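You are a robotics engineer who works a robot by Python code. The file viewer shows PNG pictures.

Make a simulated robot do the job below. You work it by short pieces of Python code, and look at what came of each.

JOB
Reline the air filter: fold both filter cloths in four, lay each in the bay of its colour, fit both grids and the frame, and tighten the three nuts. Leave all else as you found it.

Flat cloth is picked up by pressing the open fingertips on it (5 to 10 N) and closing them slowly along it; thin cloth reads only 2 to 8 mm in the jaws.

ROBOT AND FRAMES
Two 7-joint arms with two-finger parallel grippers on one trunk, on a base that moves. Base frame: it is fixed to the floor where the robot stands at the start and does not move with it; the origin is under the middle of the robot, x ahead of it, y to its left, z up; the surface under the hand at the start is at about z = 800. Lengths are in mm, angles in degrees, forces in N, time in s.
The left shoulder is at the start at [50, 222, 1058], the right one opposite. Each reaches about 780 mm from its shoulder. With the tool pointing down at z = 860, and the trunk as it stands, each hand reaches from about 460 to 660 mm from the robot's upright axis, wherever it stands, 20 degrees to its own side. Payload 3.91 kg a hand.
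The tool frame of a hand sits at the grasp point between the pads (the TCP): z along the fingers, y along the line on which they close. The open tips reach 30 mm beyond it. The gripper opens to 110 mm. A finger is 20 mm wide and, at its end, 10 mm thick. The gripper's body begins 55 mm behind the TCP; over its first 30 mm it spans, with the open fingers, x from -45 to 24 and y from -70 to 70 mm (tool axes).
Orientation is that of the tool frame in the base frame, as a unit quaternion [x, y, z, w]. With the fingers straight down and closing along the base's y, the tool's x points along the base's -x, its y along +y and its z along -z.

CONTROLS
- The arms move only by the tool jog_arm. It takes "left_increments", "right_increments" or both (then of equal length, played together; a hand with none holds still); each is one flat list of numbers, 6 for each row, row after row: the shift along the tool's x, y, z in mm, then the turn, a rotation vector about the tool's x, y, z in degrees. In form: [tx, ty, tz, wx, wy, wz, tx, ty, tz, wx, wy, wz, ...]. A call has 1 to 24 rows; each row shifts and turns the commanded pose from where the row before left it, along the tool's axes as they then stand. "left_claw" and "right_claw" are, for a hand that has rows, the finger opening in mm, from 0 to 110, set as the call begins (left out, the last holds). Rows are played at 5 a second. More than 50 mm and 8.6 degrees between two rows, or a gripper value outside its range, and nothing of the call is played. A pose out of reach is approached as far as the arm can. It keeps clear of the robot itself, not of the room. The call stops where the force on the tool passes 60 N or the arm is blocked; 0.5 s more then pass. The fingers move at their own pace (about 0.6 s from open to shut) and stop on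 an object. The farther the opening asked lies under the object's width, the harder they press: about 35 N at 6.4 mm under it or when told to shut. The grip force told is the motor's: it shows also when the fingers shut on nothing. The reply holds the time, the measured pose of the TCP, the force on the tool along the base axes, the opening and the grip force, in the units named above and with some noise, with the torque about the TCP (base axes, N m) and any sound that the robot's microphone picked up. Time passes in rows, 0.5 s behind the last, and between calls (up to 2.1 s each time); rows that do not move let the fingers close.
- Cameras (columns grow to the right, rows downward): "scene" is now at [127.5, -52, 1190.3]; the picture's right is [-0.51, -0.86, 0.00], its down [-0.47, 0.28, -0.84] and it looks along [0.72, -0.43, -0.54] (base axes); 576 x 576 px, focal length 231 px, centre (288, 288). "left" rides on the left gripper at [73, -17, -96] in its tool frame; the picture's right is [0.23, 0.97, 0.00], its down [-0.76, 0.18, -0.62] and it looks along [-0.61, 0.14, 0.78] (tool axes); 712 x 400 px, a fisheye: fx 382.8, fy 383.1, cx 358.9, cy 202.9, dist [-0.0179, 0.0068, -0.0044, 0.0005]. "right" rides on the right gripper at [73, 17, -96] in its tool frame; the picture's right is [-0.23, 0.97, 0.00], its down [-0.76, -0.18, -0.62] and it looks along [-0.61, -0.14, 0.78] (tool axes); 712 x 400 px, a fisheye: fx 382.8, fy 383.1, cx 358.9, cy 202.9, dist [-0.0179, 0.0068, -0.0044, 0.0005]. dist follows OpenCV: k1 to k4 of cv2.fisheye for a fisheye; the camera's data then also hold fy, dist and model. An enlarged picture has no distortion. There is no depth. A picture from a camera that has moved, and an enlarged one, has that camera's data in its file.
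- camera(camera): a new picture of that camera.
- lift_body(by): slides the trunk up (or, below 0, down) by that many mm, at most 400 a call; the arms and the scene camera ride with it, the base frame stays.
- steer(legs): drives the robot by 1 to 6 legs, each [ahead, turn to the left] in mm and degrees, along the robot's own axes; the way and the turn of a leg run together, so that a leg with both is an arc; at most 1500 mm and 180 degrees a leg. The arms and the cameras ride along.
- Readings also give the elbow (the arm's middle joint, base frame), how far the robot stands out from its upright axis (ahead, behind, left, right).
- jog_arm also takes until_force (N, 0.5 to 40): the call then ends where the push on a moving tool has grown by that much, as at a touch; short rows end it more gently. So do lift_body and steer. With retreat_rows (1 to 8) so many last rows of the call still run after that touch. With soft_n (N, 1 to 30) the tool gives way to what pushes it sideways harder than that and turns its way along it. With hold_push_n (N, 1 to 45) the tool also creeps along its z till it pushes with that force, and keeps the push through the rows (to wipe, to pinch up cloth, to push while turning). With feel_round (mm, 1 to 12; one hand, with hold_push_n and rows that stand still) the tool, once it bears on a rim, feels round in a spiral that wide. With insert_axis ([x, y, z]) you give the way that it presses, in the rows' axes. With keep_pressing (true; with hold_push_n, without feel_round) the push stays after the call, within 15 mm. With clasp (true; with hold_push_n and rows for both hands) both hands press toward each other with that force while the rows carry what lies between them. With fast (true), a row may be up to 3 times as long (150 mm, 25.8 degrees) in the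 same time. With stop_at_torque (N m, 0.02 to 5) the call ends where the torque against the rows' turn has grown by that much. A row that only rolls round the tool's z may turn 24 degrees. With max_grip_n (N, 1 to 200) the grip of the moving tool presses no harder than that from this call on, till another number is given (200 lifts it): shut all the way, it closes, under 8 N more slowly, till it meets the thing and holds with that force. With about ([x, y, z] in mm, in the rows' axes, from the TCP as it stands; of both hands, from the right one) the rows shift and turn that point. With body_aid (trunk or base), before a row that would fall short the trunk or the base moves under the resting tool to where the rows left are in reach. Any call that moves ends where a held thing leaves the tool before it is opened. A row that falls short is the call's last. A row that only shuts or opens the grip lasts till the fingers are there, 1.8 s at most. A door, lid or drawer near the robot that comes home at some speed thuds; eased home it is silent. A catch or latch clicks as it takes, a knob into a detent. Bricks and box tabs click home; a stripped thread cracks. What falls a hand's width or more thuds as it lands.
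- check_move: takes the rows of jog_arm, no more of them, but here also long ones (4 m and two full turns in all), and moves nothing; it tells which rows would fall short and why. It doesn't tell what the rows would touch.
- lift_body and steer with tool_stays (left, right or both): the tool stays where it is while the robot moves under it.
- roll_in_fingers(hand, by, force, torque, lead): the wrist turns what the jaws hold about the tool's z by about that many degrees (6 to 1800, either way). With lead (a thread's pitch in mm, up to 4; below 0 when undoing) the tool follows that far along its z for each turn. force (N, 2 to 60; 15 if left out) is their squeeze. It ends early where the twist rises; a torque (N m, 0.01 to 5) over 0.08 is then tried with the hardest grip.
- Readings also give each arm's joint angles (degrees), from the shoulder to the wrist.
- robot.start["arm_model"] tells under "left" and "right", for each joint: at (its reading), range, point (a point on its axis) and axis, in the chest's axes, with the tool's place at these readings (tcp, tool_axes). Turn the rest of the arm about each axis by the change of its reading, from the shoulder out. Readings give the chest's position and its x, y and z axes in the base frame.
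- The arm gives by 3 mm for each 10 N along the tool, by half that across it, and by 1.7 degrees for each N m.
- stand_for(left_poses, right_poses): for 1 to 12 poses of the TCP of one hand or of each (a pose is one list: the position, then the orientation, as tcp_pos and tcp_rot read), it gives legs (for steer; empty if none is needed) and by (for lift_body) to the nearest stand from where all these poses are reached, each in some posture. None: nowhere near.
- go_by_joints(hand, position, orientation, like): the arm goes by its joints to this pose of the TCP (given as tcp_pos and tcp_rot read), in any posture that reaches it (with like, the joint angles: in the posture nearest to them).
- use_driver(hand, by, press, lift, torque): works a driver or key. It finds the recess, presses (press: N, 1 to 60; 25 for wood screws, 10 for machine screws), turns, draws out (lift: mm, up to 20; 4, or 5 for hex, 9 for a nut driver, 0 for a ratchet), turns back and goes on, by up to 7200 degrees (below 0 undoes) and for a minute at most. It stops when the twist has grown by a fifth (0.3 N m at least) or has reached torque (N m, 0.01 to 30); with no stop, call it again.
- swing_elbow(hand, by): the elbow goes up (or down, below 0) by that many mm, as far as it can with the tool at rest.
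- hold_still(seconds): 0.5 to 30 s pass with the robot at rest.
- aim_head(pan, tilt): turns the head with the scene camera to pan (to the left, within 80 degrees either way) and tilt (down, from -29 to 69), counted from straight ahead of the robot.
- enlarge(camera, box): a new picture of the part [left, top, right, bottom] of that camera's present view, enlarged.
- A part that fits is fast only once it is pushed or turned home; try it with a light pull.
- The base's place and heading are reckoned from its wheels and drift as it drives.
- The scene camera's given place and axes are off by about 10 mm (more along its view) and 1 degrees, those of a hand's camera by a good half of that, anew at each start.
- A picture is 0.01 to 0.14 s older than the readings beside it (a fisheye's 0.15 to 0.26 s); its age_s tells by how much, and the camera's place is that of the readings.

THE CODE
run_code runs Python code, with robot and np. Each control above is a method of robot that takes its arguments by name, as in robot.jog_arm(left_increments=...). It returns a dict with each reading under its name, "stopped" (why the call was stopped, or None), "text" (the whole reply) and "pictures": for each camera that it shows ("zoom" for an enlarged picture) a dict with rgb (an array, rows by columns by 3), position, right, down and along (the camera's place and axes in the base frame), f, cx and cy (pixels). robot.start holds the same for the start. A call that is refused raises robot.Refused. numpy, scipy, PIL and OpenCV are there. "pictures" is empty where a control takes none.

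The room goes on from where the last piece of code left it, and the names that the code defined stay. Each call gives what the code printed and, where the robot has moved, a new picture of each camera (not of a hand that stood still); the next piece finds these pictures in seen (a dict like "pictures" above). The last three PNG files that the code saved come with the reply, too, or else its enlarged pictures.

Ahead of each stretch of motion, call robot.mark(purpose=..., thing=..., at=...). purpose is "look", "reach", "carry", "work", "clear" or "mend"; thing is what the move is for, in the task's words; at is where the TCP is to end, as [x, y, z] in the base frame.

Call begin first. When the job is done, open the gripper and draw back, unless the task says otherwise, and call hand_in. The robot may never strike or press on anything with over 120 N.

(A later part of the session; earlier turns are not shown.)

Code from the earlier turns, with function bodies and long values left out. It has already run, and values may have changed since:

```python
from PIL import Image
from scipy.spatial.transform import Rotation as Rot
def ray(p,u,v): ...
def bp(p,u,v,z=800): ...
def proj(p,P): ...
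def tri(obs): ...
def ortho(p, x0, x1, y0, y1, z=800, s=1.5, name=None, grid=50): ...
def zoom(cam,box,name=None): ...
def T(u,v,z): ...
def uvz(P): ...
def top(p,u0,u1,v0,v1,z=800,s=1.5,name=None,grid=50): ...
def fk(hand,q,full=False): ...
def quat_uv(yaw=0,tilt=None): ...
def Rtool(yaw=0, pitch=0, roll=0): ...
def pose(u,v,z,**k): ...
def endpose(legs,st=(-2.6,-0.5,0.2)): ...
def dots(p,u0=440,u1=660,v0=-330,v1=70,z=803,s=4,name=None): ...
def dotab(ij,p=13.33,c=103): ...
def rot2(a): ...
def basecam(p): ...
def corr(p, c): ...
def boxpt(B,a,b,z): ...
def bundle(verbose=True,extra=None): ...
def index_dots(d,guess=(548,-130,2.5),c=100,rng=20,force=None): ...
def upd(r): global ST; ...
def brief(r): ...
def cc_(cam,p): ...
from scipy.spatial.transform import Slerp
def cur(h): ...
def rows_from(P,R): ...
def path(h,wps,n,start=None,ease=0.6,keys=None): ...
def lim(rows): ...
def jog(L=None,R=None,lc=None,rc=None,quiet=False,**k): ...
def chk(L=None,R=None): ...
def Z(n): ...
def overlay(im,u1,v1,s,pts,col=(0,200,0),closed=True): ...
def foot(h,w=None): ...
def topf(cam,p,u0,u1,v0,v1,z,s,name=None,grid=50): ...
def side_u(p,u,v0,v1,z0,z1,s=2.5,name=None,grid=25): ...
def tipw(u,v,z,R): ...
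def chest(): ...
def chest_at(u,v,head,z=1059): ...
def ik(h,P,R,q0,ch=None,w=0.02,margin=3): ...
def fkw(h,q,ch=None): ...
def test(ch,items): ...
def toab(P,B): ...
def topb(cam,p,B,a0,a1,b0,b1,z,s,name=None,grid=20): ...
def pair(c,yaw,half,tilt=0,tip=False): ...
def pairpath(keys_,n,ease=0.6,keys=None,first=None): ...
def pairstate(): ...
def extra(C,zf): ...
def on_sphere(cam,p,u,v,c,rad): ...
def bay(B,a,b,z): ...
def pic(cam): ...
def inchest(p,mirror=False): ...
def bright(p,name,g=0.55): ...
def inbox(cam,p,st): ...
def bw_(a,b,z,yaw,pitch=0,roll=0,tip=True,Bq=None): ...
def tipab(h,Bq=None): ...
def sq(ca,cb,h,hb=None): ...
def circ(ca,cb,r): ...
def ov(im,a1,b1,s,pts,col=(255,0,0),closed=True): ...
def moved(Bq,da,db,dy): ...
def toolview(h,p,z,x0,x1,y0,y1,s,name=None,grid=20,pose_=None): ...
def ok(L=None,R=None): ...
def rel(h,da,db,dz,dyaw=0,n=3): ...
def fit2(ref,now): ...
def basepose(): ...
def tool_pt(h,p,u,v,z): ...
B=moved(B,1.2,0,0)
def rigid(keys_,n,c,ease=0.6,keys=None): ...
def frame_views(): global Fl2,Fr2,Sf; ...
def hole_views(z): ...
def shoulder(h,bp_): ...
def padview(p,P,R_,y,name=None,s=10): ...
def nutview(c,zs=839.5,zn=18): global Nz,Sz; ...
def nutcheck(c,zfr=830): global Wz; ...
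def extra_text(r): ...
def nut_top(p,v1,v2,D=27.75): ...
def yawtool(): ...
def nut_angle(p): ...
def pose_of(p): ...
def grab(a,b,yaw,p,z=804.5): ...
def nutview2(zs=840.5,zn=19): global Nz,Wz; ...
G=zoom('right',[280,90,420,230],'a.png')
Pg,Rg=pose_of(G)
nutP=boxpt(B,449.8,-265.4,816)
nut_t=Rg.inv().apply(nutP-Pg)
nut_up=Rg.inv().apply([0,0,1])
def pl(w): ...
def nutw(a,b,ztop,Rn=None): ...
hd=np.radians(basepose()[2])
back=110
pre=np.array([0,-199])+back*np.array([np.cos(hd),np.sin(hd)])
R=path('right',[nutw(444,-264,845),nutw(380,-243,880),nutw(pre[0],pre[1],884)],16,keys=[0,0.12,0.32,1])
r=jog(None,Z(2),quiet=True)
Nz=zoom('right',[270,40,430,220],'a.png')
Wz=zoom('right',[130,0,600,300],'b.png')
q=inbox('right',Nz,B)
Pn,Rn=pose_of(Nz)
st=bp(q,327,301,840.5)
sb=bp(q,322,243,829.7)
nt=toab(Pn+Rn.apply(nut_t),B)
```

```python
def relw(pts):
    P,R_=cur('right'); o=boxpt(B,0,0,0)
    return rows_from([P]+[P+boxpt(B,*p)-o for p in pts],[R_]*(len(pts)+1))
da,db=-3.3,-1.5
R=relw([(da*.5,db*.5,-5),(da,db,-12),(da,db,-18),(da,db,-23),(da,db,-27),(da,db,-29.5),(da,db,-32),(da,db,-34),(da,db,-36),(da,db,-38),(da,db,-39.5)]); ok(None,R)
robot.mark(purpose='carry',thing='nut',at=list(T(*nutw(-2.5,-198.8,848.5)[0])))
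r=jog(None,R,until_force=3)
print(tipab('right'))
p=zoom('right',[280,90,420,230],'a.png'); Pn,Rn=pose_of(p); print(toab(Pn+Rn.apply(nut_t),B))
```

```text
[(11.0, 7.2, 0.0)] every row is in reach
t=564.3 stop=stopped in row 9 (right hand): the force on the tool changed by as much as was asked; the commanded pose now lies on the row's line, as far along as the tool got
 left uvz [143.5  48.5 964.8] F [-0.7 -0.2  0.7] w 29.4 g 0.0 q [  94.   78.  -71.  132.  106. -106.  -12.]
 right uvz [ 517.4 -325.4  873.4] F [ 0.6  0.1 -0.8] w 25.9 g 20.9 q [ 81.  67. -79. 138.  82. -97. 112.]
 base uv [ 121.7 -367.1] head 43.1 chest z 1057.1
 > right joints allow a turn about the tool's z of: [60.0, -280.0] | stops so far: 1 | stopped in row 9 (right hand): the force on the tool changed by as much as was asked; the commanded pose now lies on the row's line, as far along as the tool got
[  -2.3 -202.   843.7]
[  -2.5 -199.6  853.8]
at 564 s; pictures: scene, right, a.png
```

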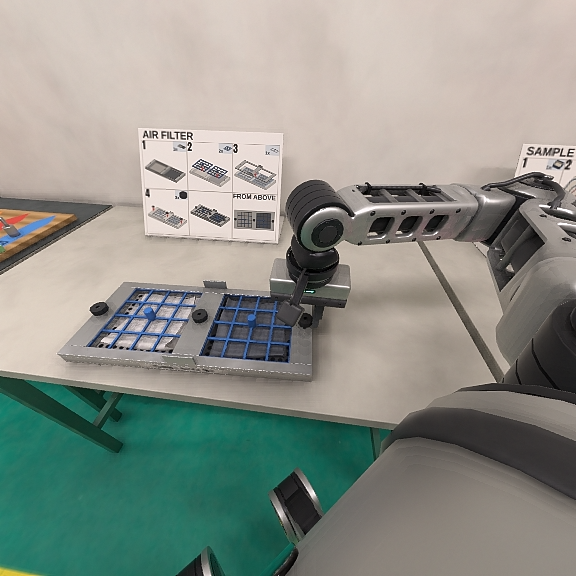

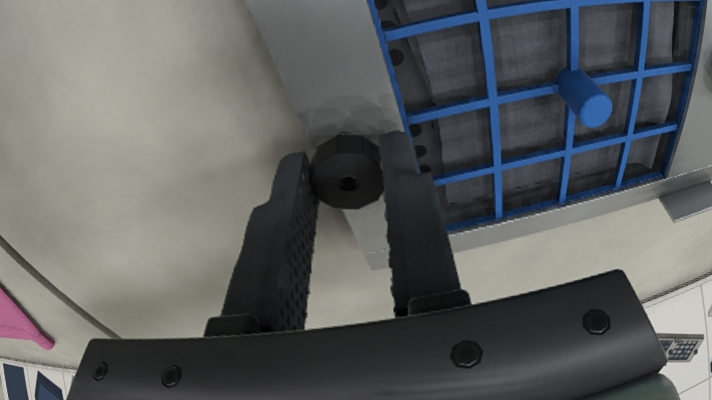

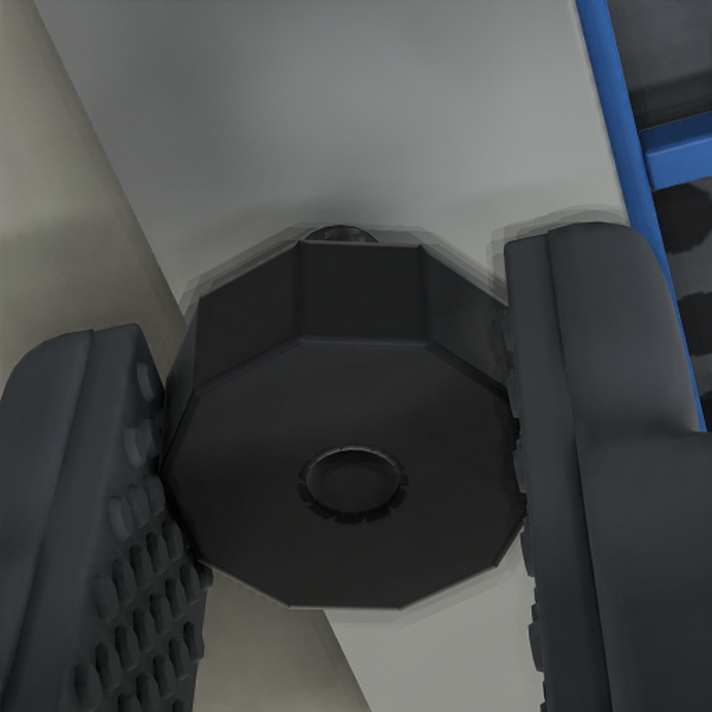

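```python
ax=[float(x) for x in cur('right')[1].inv().apply([0,0,-1])]
robot.mark(purpose='work',thing='nut',at=list(T(*nutw(-2.5,-198.8,848.5)[0])))
r=jog(None,Z(6),hold_push_n=5,insert_axis=ax)
print(tipab('right'), r.get('right_mean force'))
p=zoom('right',[280,90,420,230],'a.png'); Pn,Rn=pose_of(p); print(toab(Pn+Rn.apply(nut_t),B))
```

```text
t=565.7 stop=None
 left uvz [143.3  48.4 964.8] F [-0.7  0.4 -0.2] w 29.4 g 0.0 q [  94.   78.  -71.  132.  106. -106.  -12.]
 right uvz [ 518.2 -324.9  867. ] F [-0.4 -1.   5.2] w 25.9 g 20.8 q [ 80.  67. -80. 138.  81. -96. 112.]
 base uv [ 122.7 -366.6] head 43.0 chest z 1058.9
 > right joints allow a turn about the tool's z of: [60.0, -280.0] | stops so far: 1
[  -1.5 -201.6  837.3] [-0.5, -0.17, 1.46]
[  -1.5 -199.1  849.3]
at 566 s; pictures: scene, right, a.png
```

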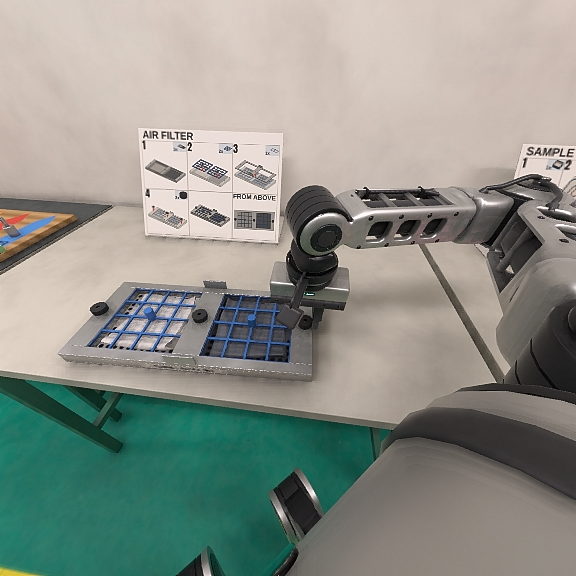

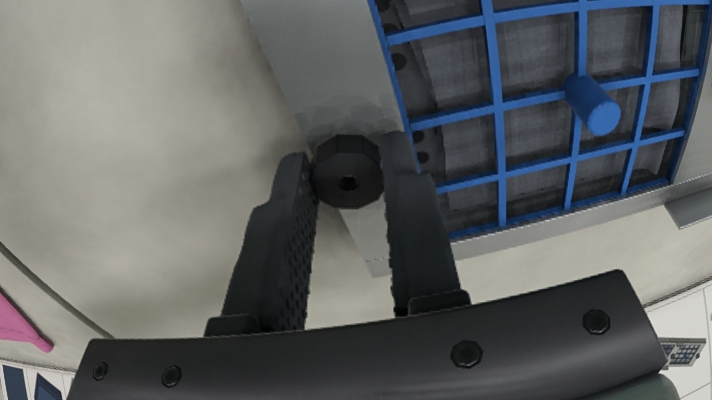

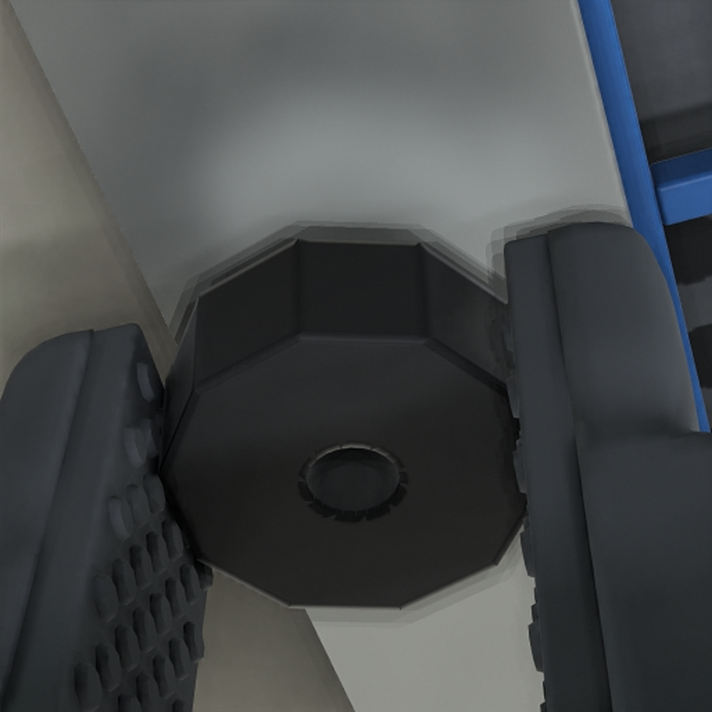

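```python
N0=Pn+Rn.apply(nut_t)
R1=bw_(0,0,0,-3.5+36)[1]
sl=Slerp([0,1],Rot.concatenate([Rn,R1])); t=np.linspace(0,1,6)
t1=np.array([0,0.2,18.5])
Ps=[N0-sl(s).apply(nut_t*(1-s)+t1*s) for s in t]
R=Z(1)+rows_from(Ps,[sl(s) for s in t]); ok(None,R)
robot.mark(purpose='work',thing='nut',at=[float(x) for x in Ps[-1]-[0,0,3]])
r=jog(None,R,None,37)
print(tipab('right'),yawtool())
p=zoom('right',[280,90,420,230],'a.png'); po=pose_of(p)
toolview('right',p,18.5,-22,22,-22,22,12,'b.png',grid=5,pose_=po); print(po[1].apply([0,0,1])*100)
```

```text
[(6.0, 0.7, 7.3)] every row is in reach
t=568.0 stop=None
 left uvz [143.4  48.6 964.8] F [1.  0.6 0.2] w 29.4 g 0.1 q [  94.   78.  -71.  132.  106. -106.  -12.]
 right uvz [ 522.2 -322.8  864.6] F [ 0.3 -0.8  0.1] w 37.0 g 0.1 q [ 78.  69. -78. 133.  88. -93.  70.]
 base uv [ 122.8 -366.5] head 43.0 chest z 1058.8
 > right joints allow a turn about the tool's z of: [100.0, -240.0] | stops so far: 1
[  -1.4 -199.6  834.6] 32.57648239343667
[  -0.1    0.3 -100. ]
at 568 s; pictures: scene, right, a.png, b.png
```

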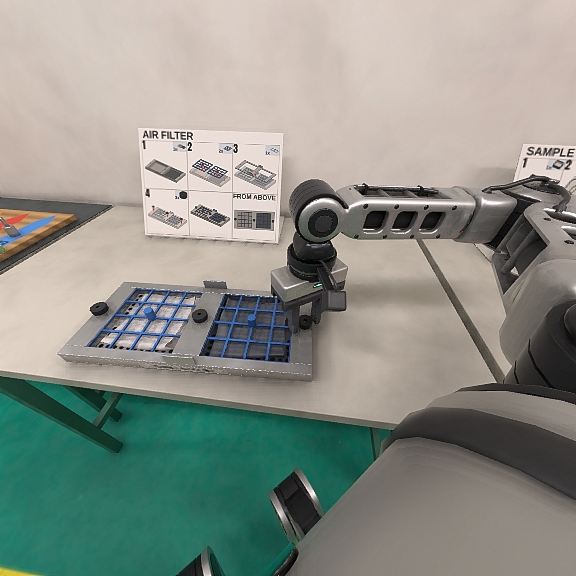

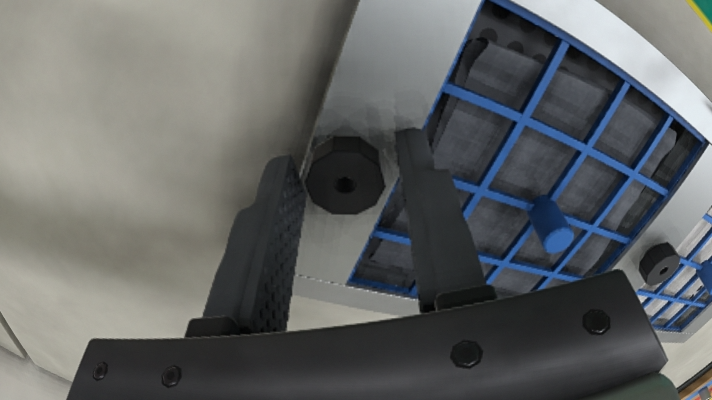

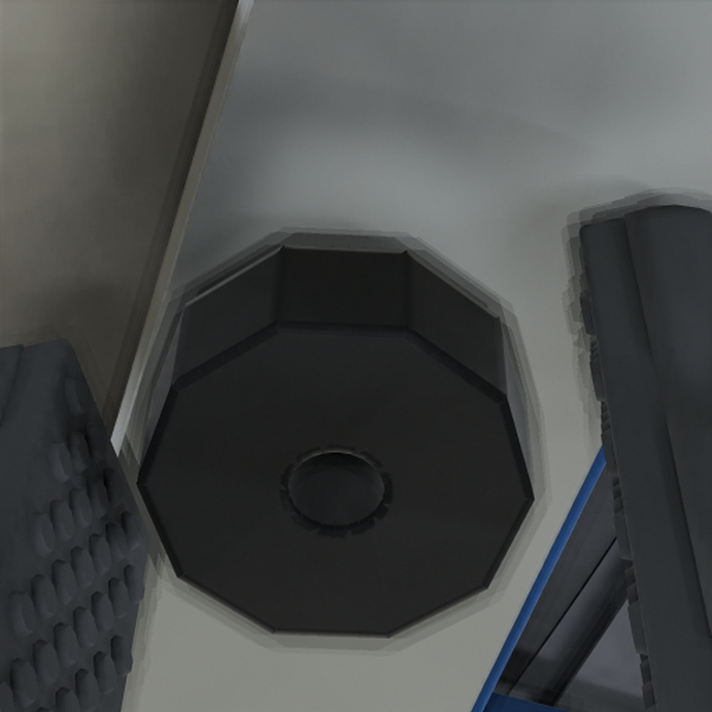

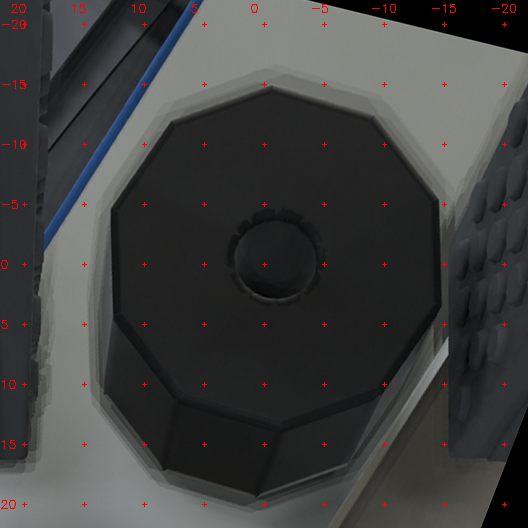

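```python
r=jog(None,[1.1,-0.7,-1.5,0,0,0],None,33,quiet=True)
r=upd(robot.roll_in_fingers(hand='right',by=1800,force=30,torque=0.45,lead=1.0))
brief(r); print(extra_text(r)); print(tipab('right'),yawtool())
p=zoom('right',[280,90,420,230],'a.png')
```

```text
t=634.1 stop=None
 left uvz [143.4  48.6 964.8] F [-1.4  0.1 -0.3] w 29.4 g 0.1 q [  94.   78.  -71.  132.  106. -106.  -12.]
 right uvz [ 521.4 -323.6  862.9] F [0.2 0.5 0.2] w 40.9 g 0.0 q [  44.   59.  -39.  133.   80. -112.  149.]
 base uv [ 122.8 -366.5] head 43.0 chest z 1058.9
stops so far: 1 | fingers rolled: 1160.0 | strokes: 7
[  -2.2 -200.7  832.9] -48.44214306892523
at 634 s; pictures: scene, right, a.png
```

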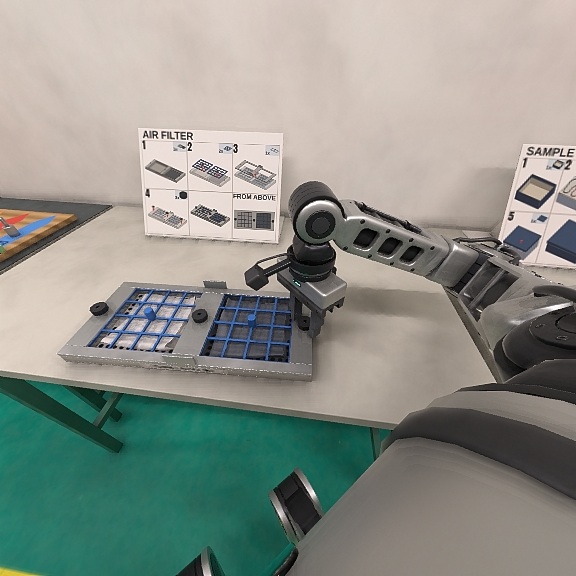

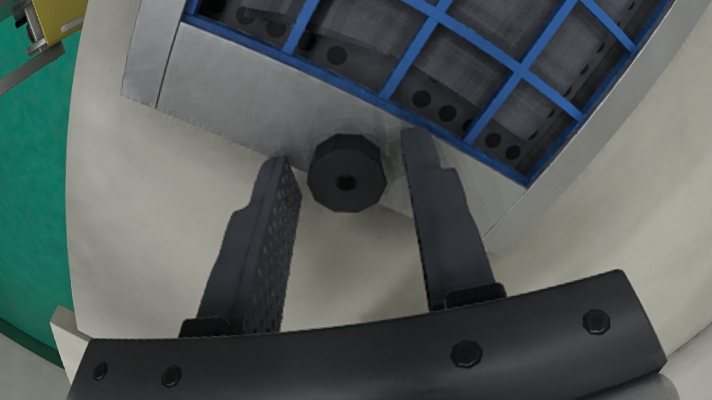

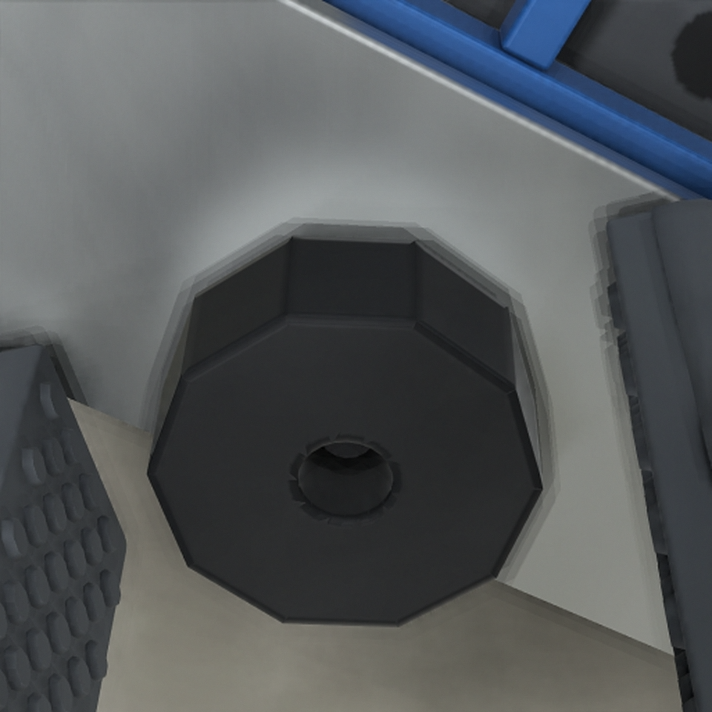

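```python
print(nut_top(p,(148,473),(541,489)))
r=upd(robot.roll_in_fingers(hand='right',by=700,force=30,torque=0.45,lead=1.0))
brief(r); print(extra_text(r)); print(tipab('right'),yawtool())
p=zoom('right',[280,90,420,230],'a.png')
```

```text
[  -1.3 -198.3  846.2]
t=675.2 stop=the twist at the wrist rose to the torque asked for
 left uvz [143.4  48.6 964.8] F [ 0.1 -0.2  0.3] w 29.4 g 0.1 q [  94.   78.  -71.  132.  106. -106.  -12.]
 right uvz [ 523.1 -323.8  860.7] F [-0.1  0.3  0.3] w 40.8 g 0.2 q [  44.   60.  -40.  133.   80. -110.   92.]
 base uv [ 122.8 -366.5] head 43.0 chest z 1058.9
stops so far: 1 | fingers rolled: 331.0 | strokes: 5 | stopped: the twist at the wrist rose to the torque asked for
[  -0.6 -200.9  830.7] 8.91405259348777
at 675 s; pictures: scene, right, a.png
```

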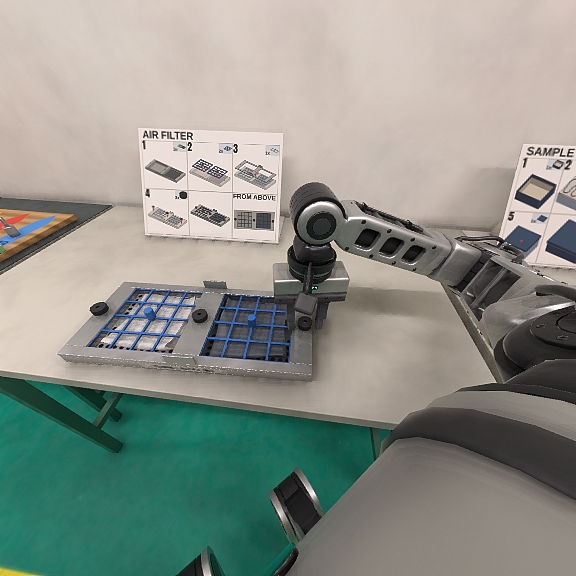

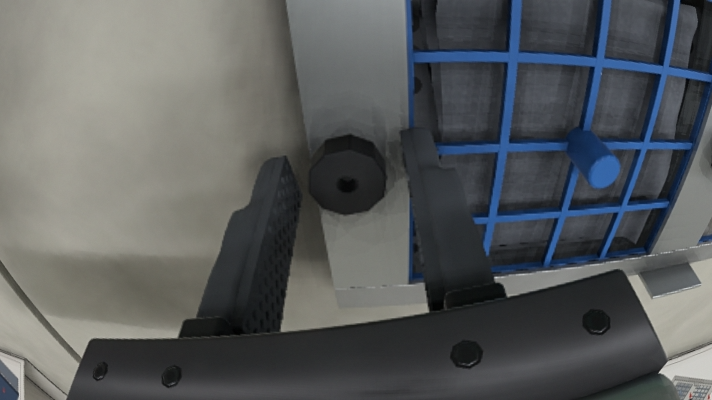

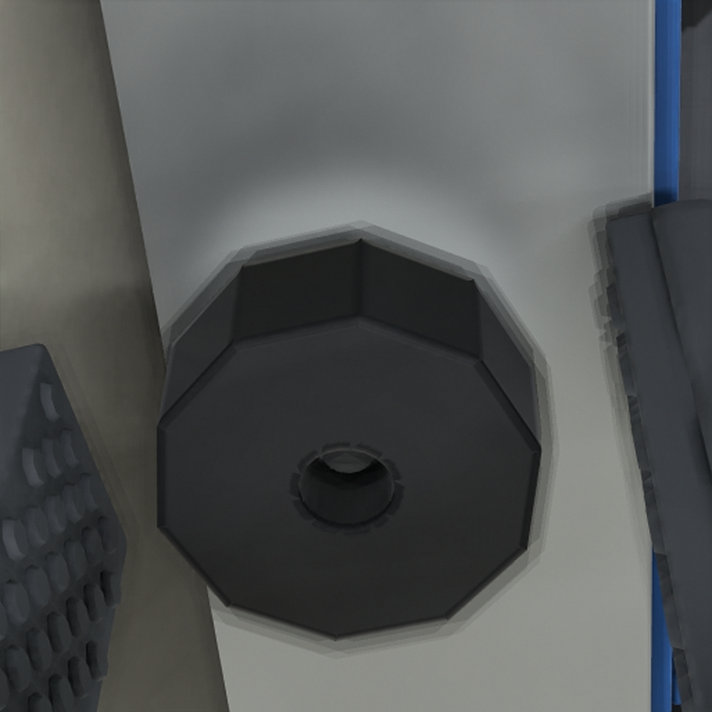

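```python
print(nut_top(p,(158,527),(541,451)))
w=bw_(-5,-265,945,9)
R=path('right',[bw_(-1,-201,862,9),w],8,keys=[0,0.35,1]); ok(None,R)
robot.mark(purpose='clear',thing='nut',at=list(T(*w[0])))
r=jog(None,R,None,50)
pp=zoom('scene',[50,230,330,400],'a.png')
p1=zoom('scene',[80,275,210,365],'b.png')
p2=zoom('scene',[190,280,320,370],'c.png')
```

```text
[  -1.6 -199.   845.7]
[(8.0, 26.5, 0.1)] every row is in reach
t=677.3 stop=None
 left uvz [143.4  48.6 965.1] F [ 0.2 -0.6 -1.4] w 29.4 g 0.0 q [  94.   77.  -71.  132.  107. -106.  -12.]
 right uvz [ 522.6 -390.7  974.8] F [-0.1 -1.2 -0.3] w 49.8 g 0.1 q [  75.   79.  -47.  136.  109. -112.   90.]
 base uv [ 122.7 -366.6] head 43.0 chest z 1055.9
 > right joints allow a turn about the tool's z of: [80.0, -260.0] | stops so far: 1
at 677 s; pictures: scene, right, a.png, b.png, c.png
```

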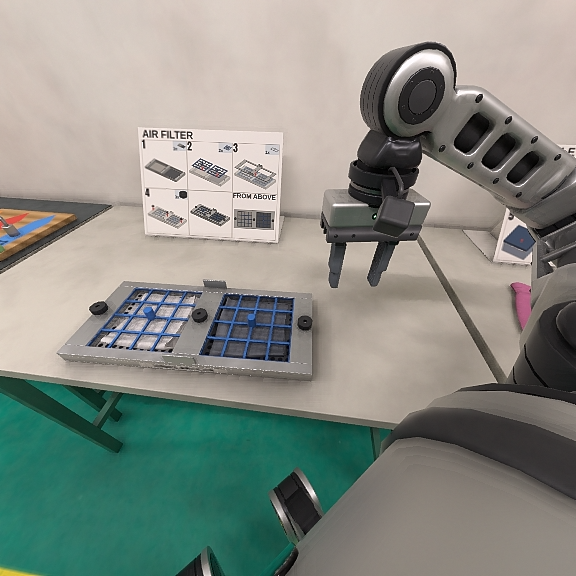

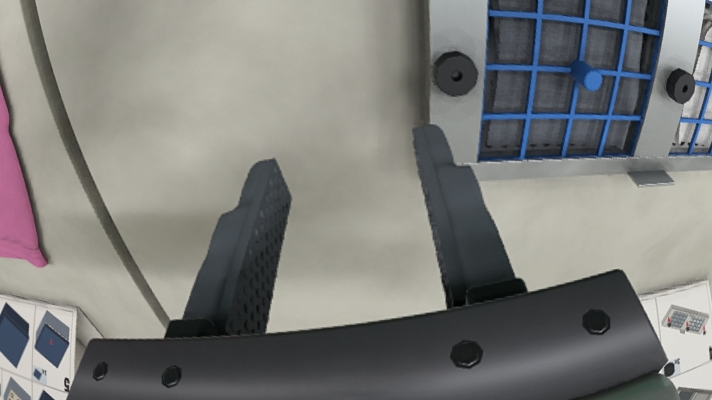

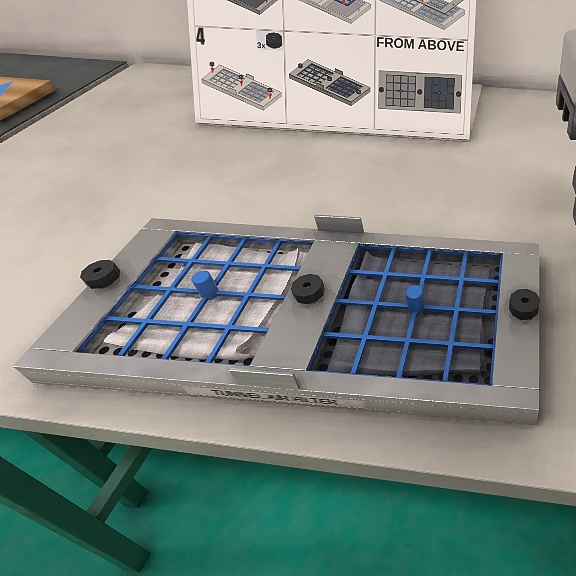

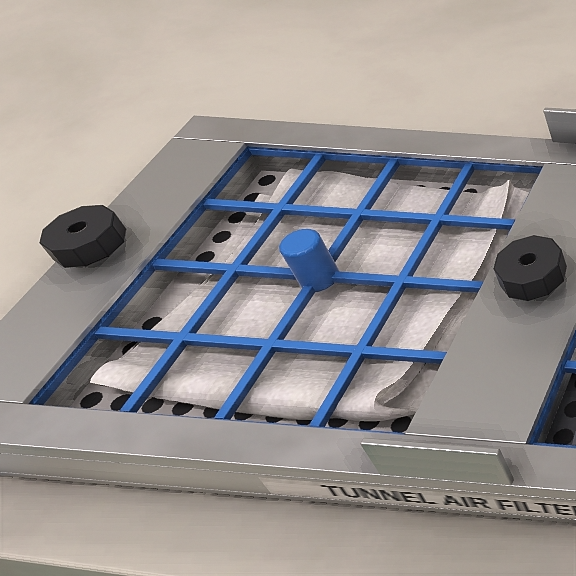

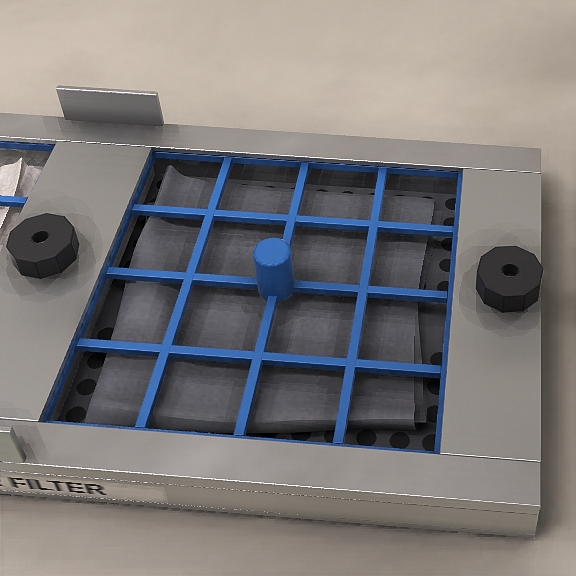

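```python
a=zoom('scene',[135,120,290,250],'a.png')
b=zoom('right',[420,0,712,200],'b.png')
c=zoom('right',[645,50,712,120],'c.png')
```

```text
at 677 s; pictures: a.png, b.png, c.png
```

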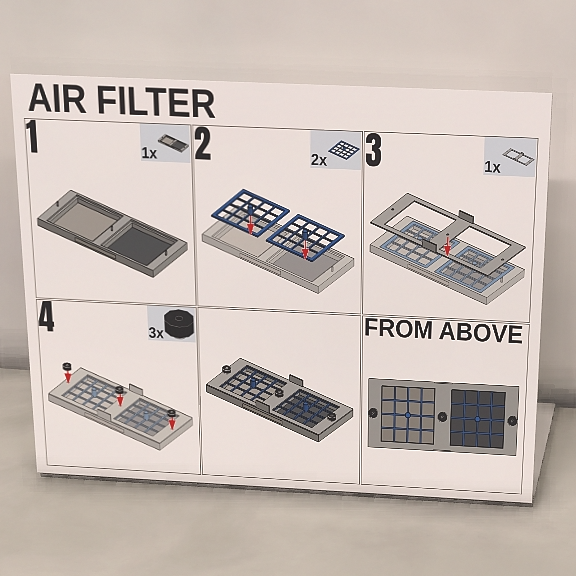

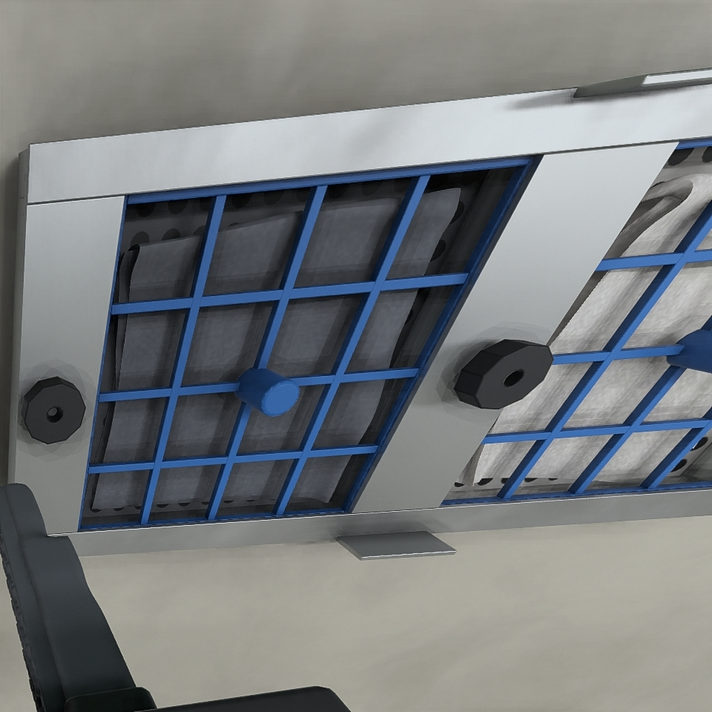

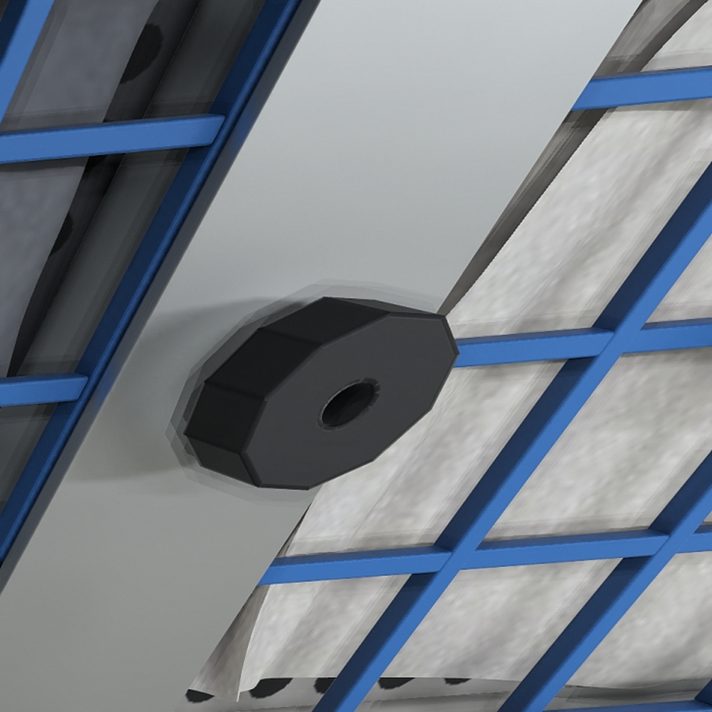

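Request:
hand_in()

```text
Handed in.
```

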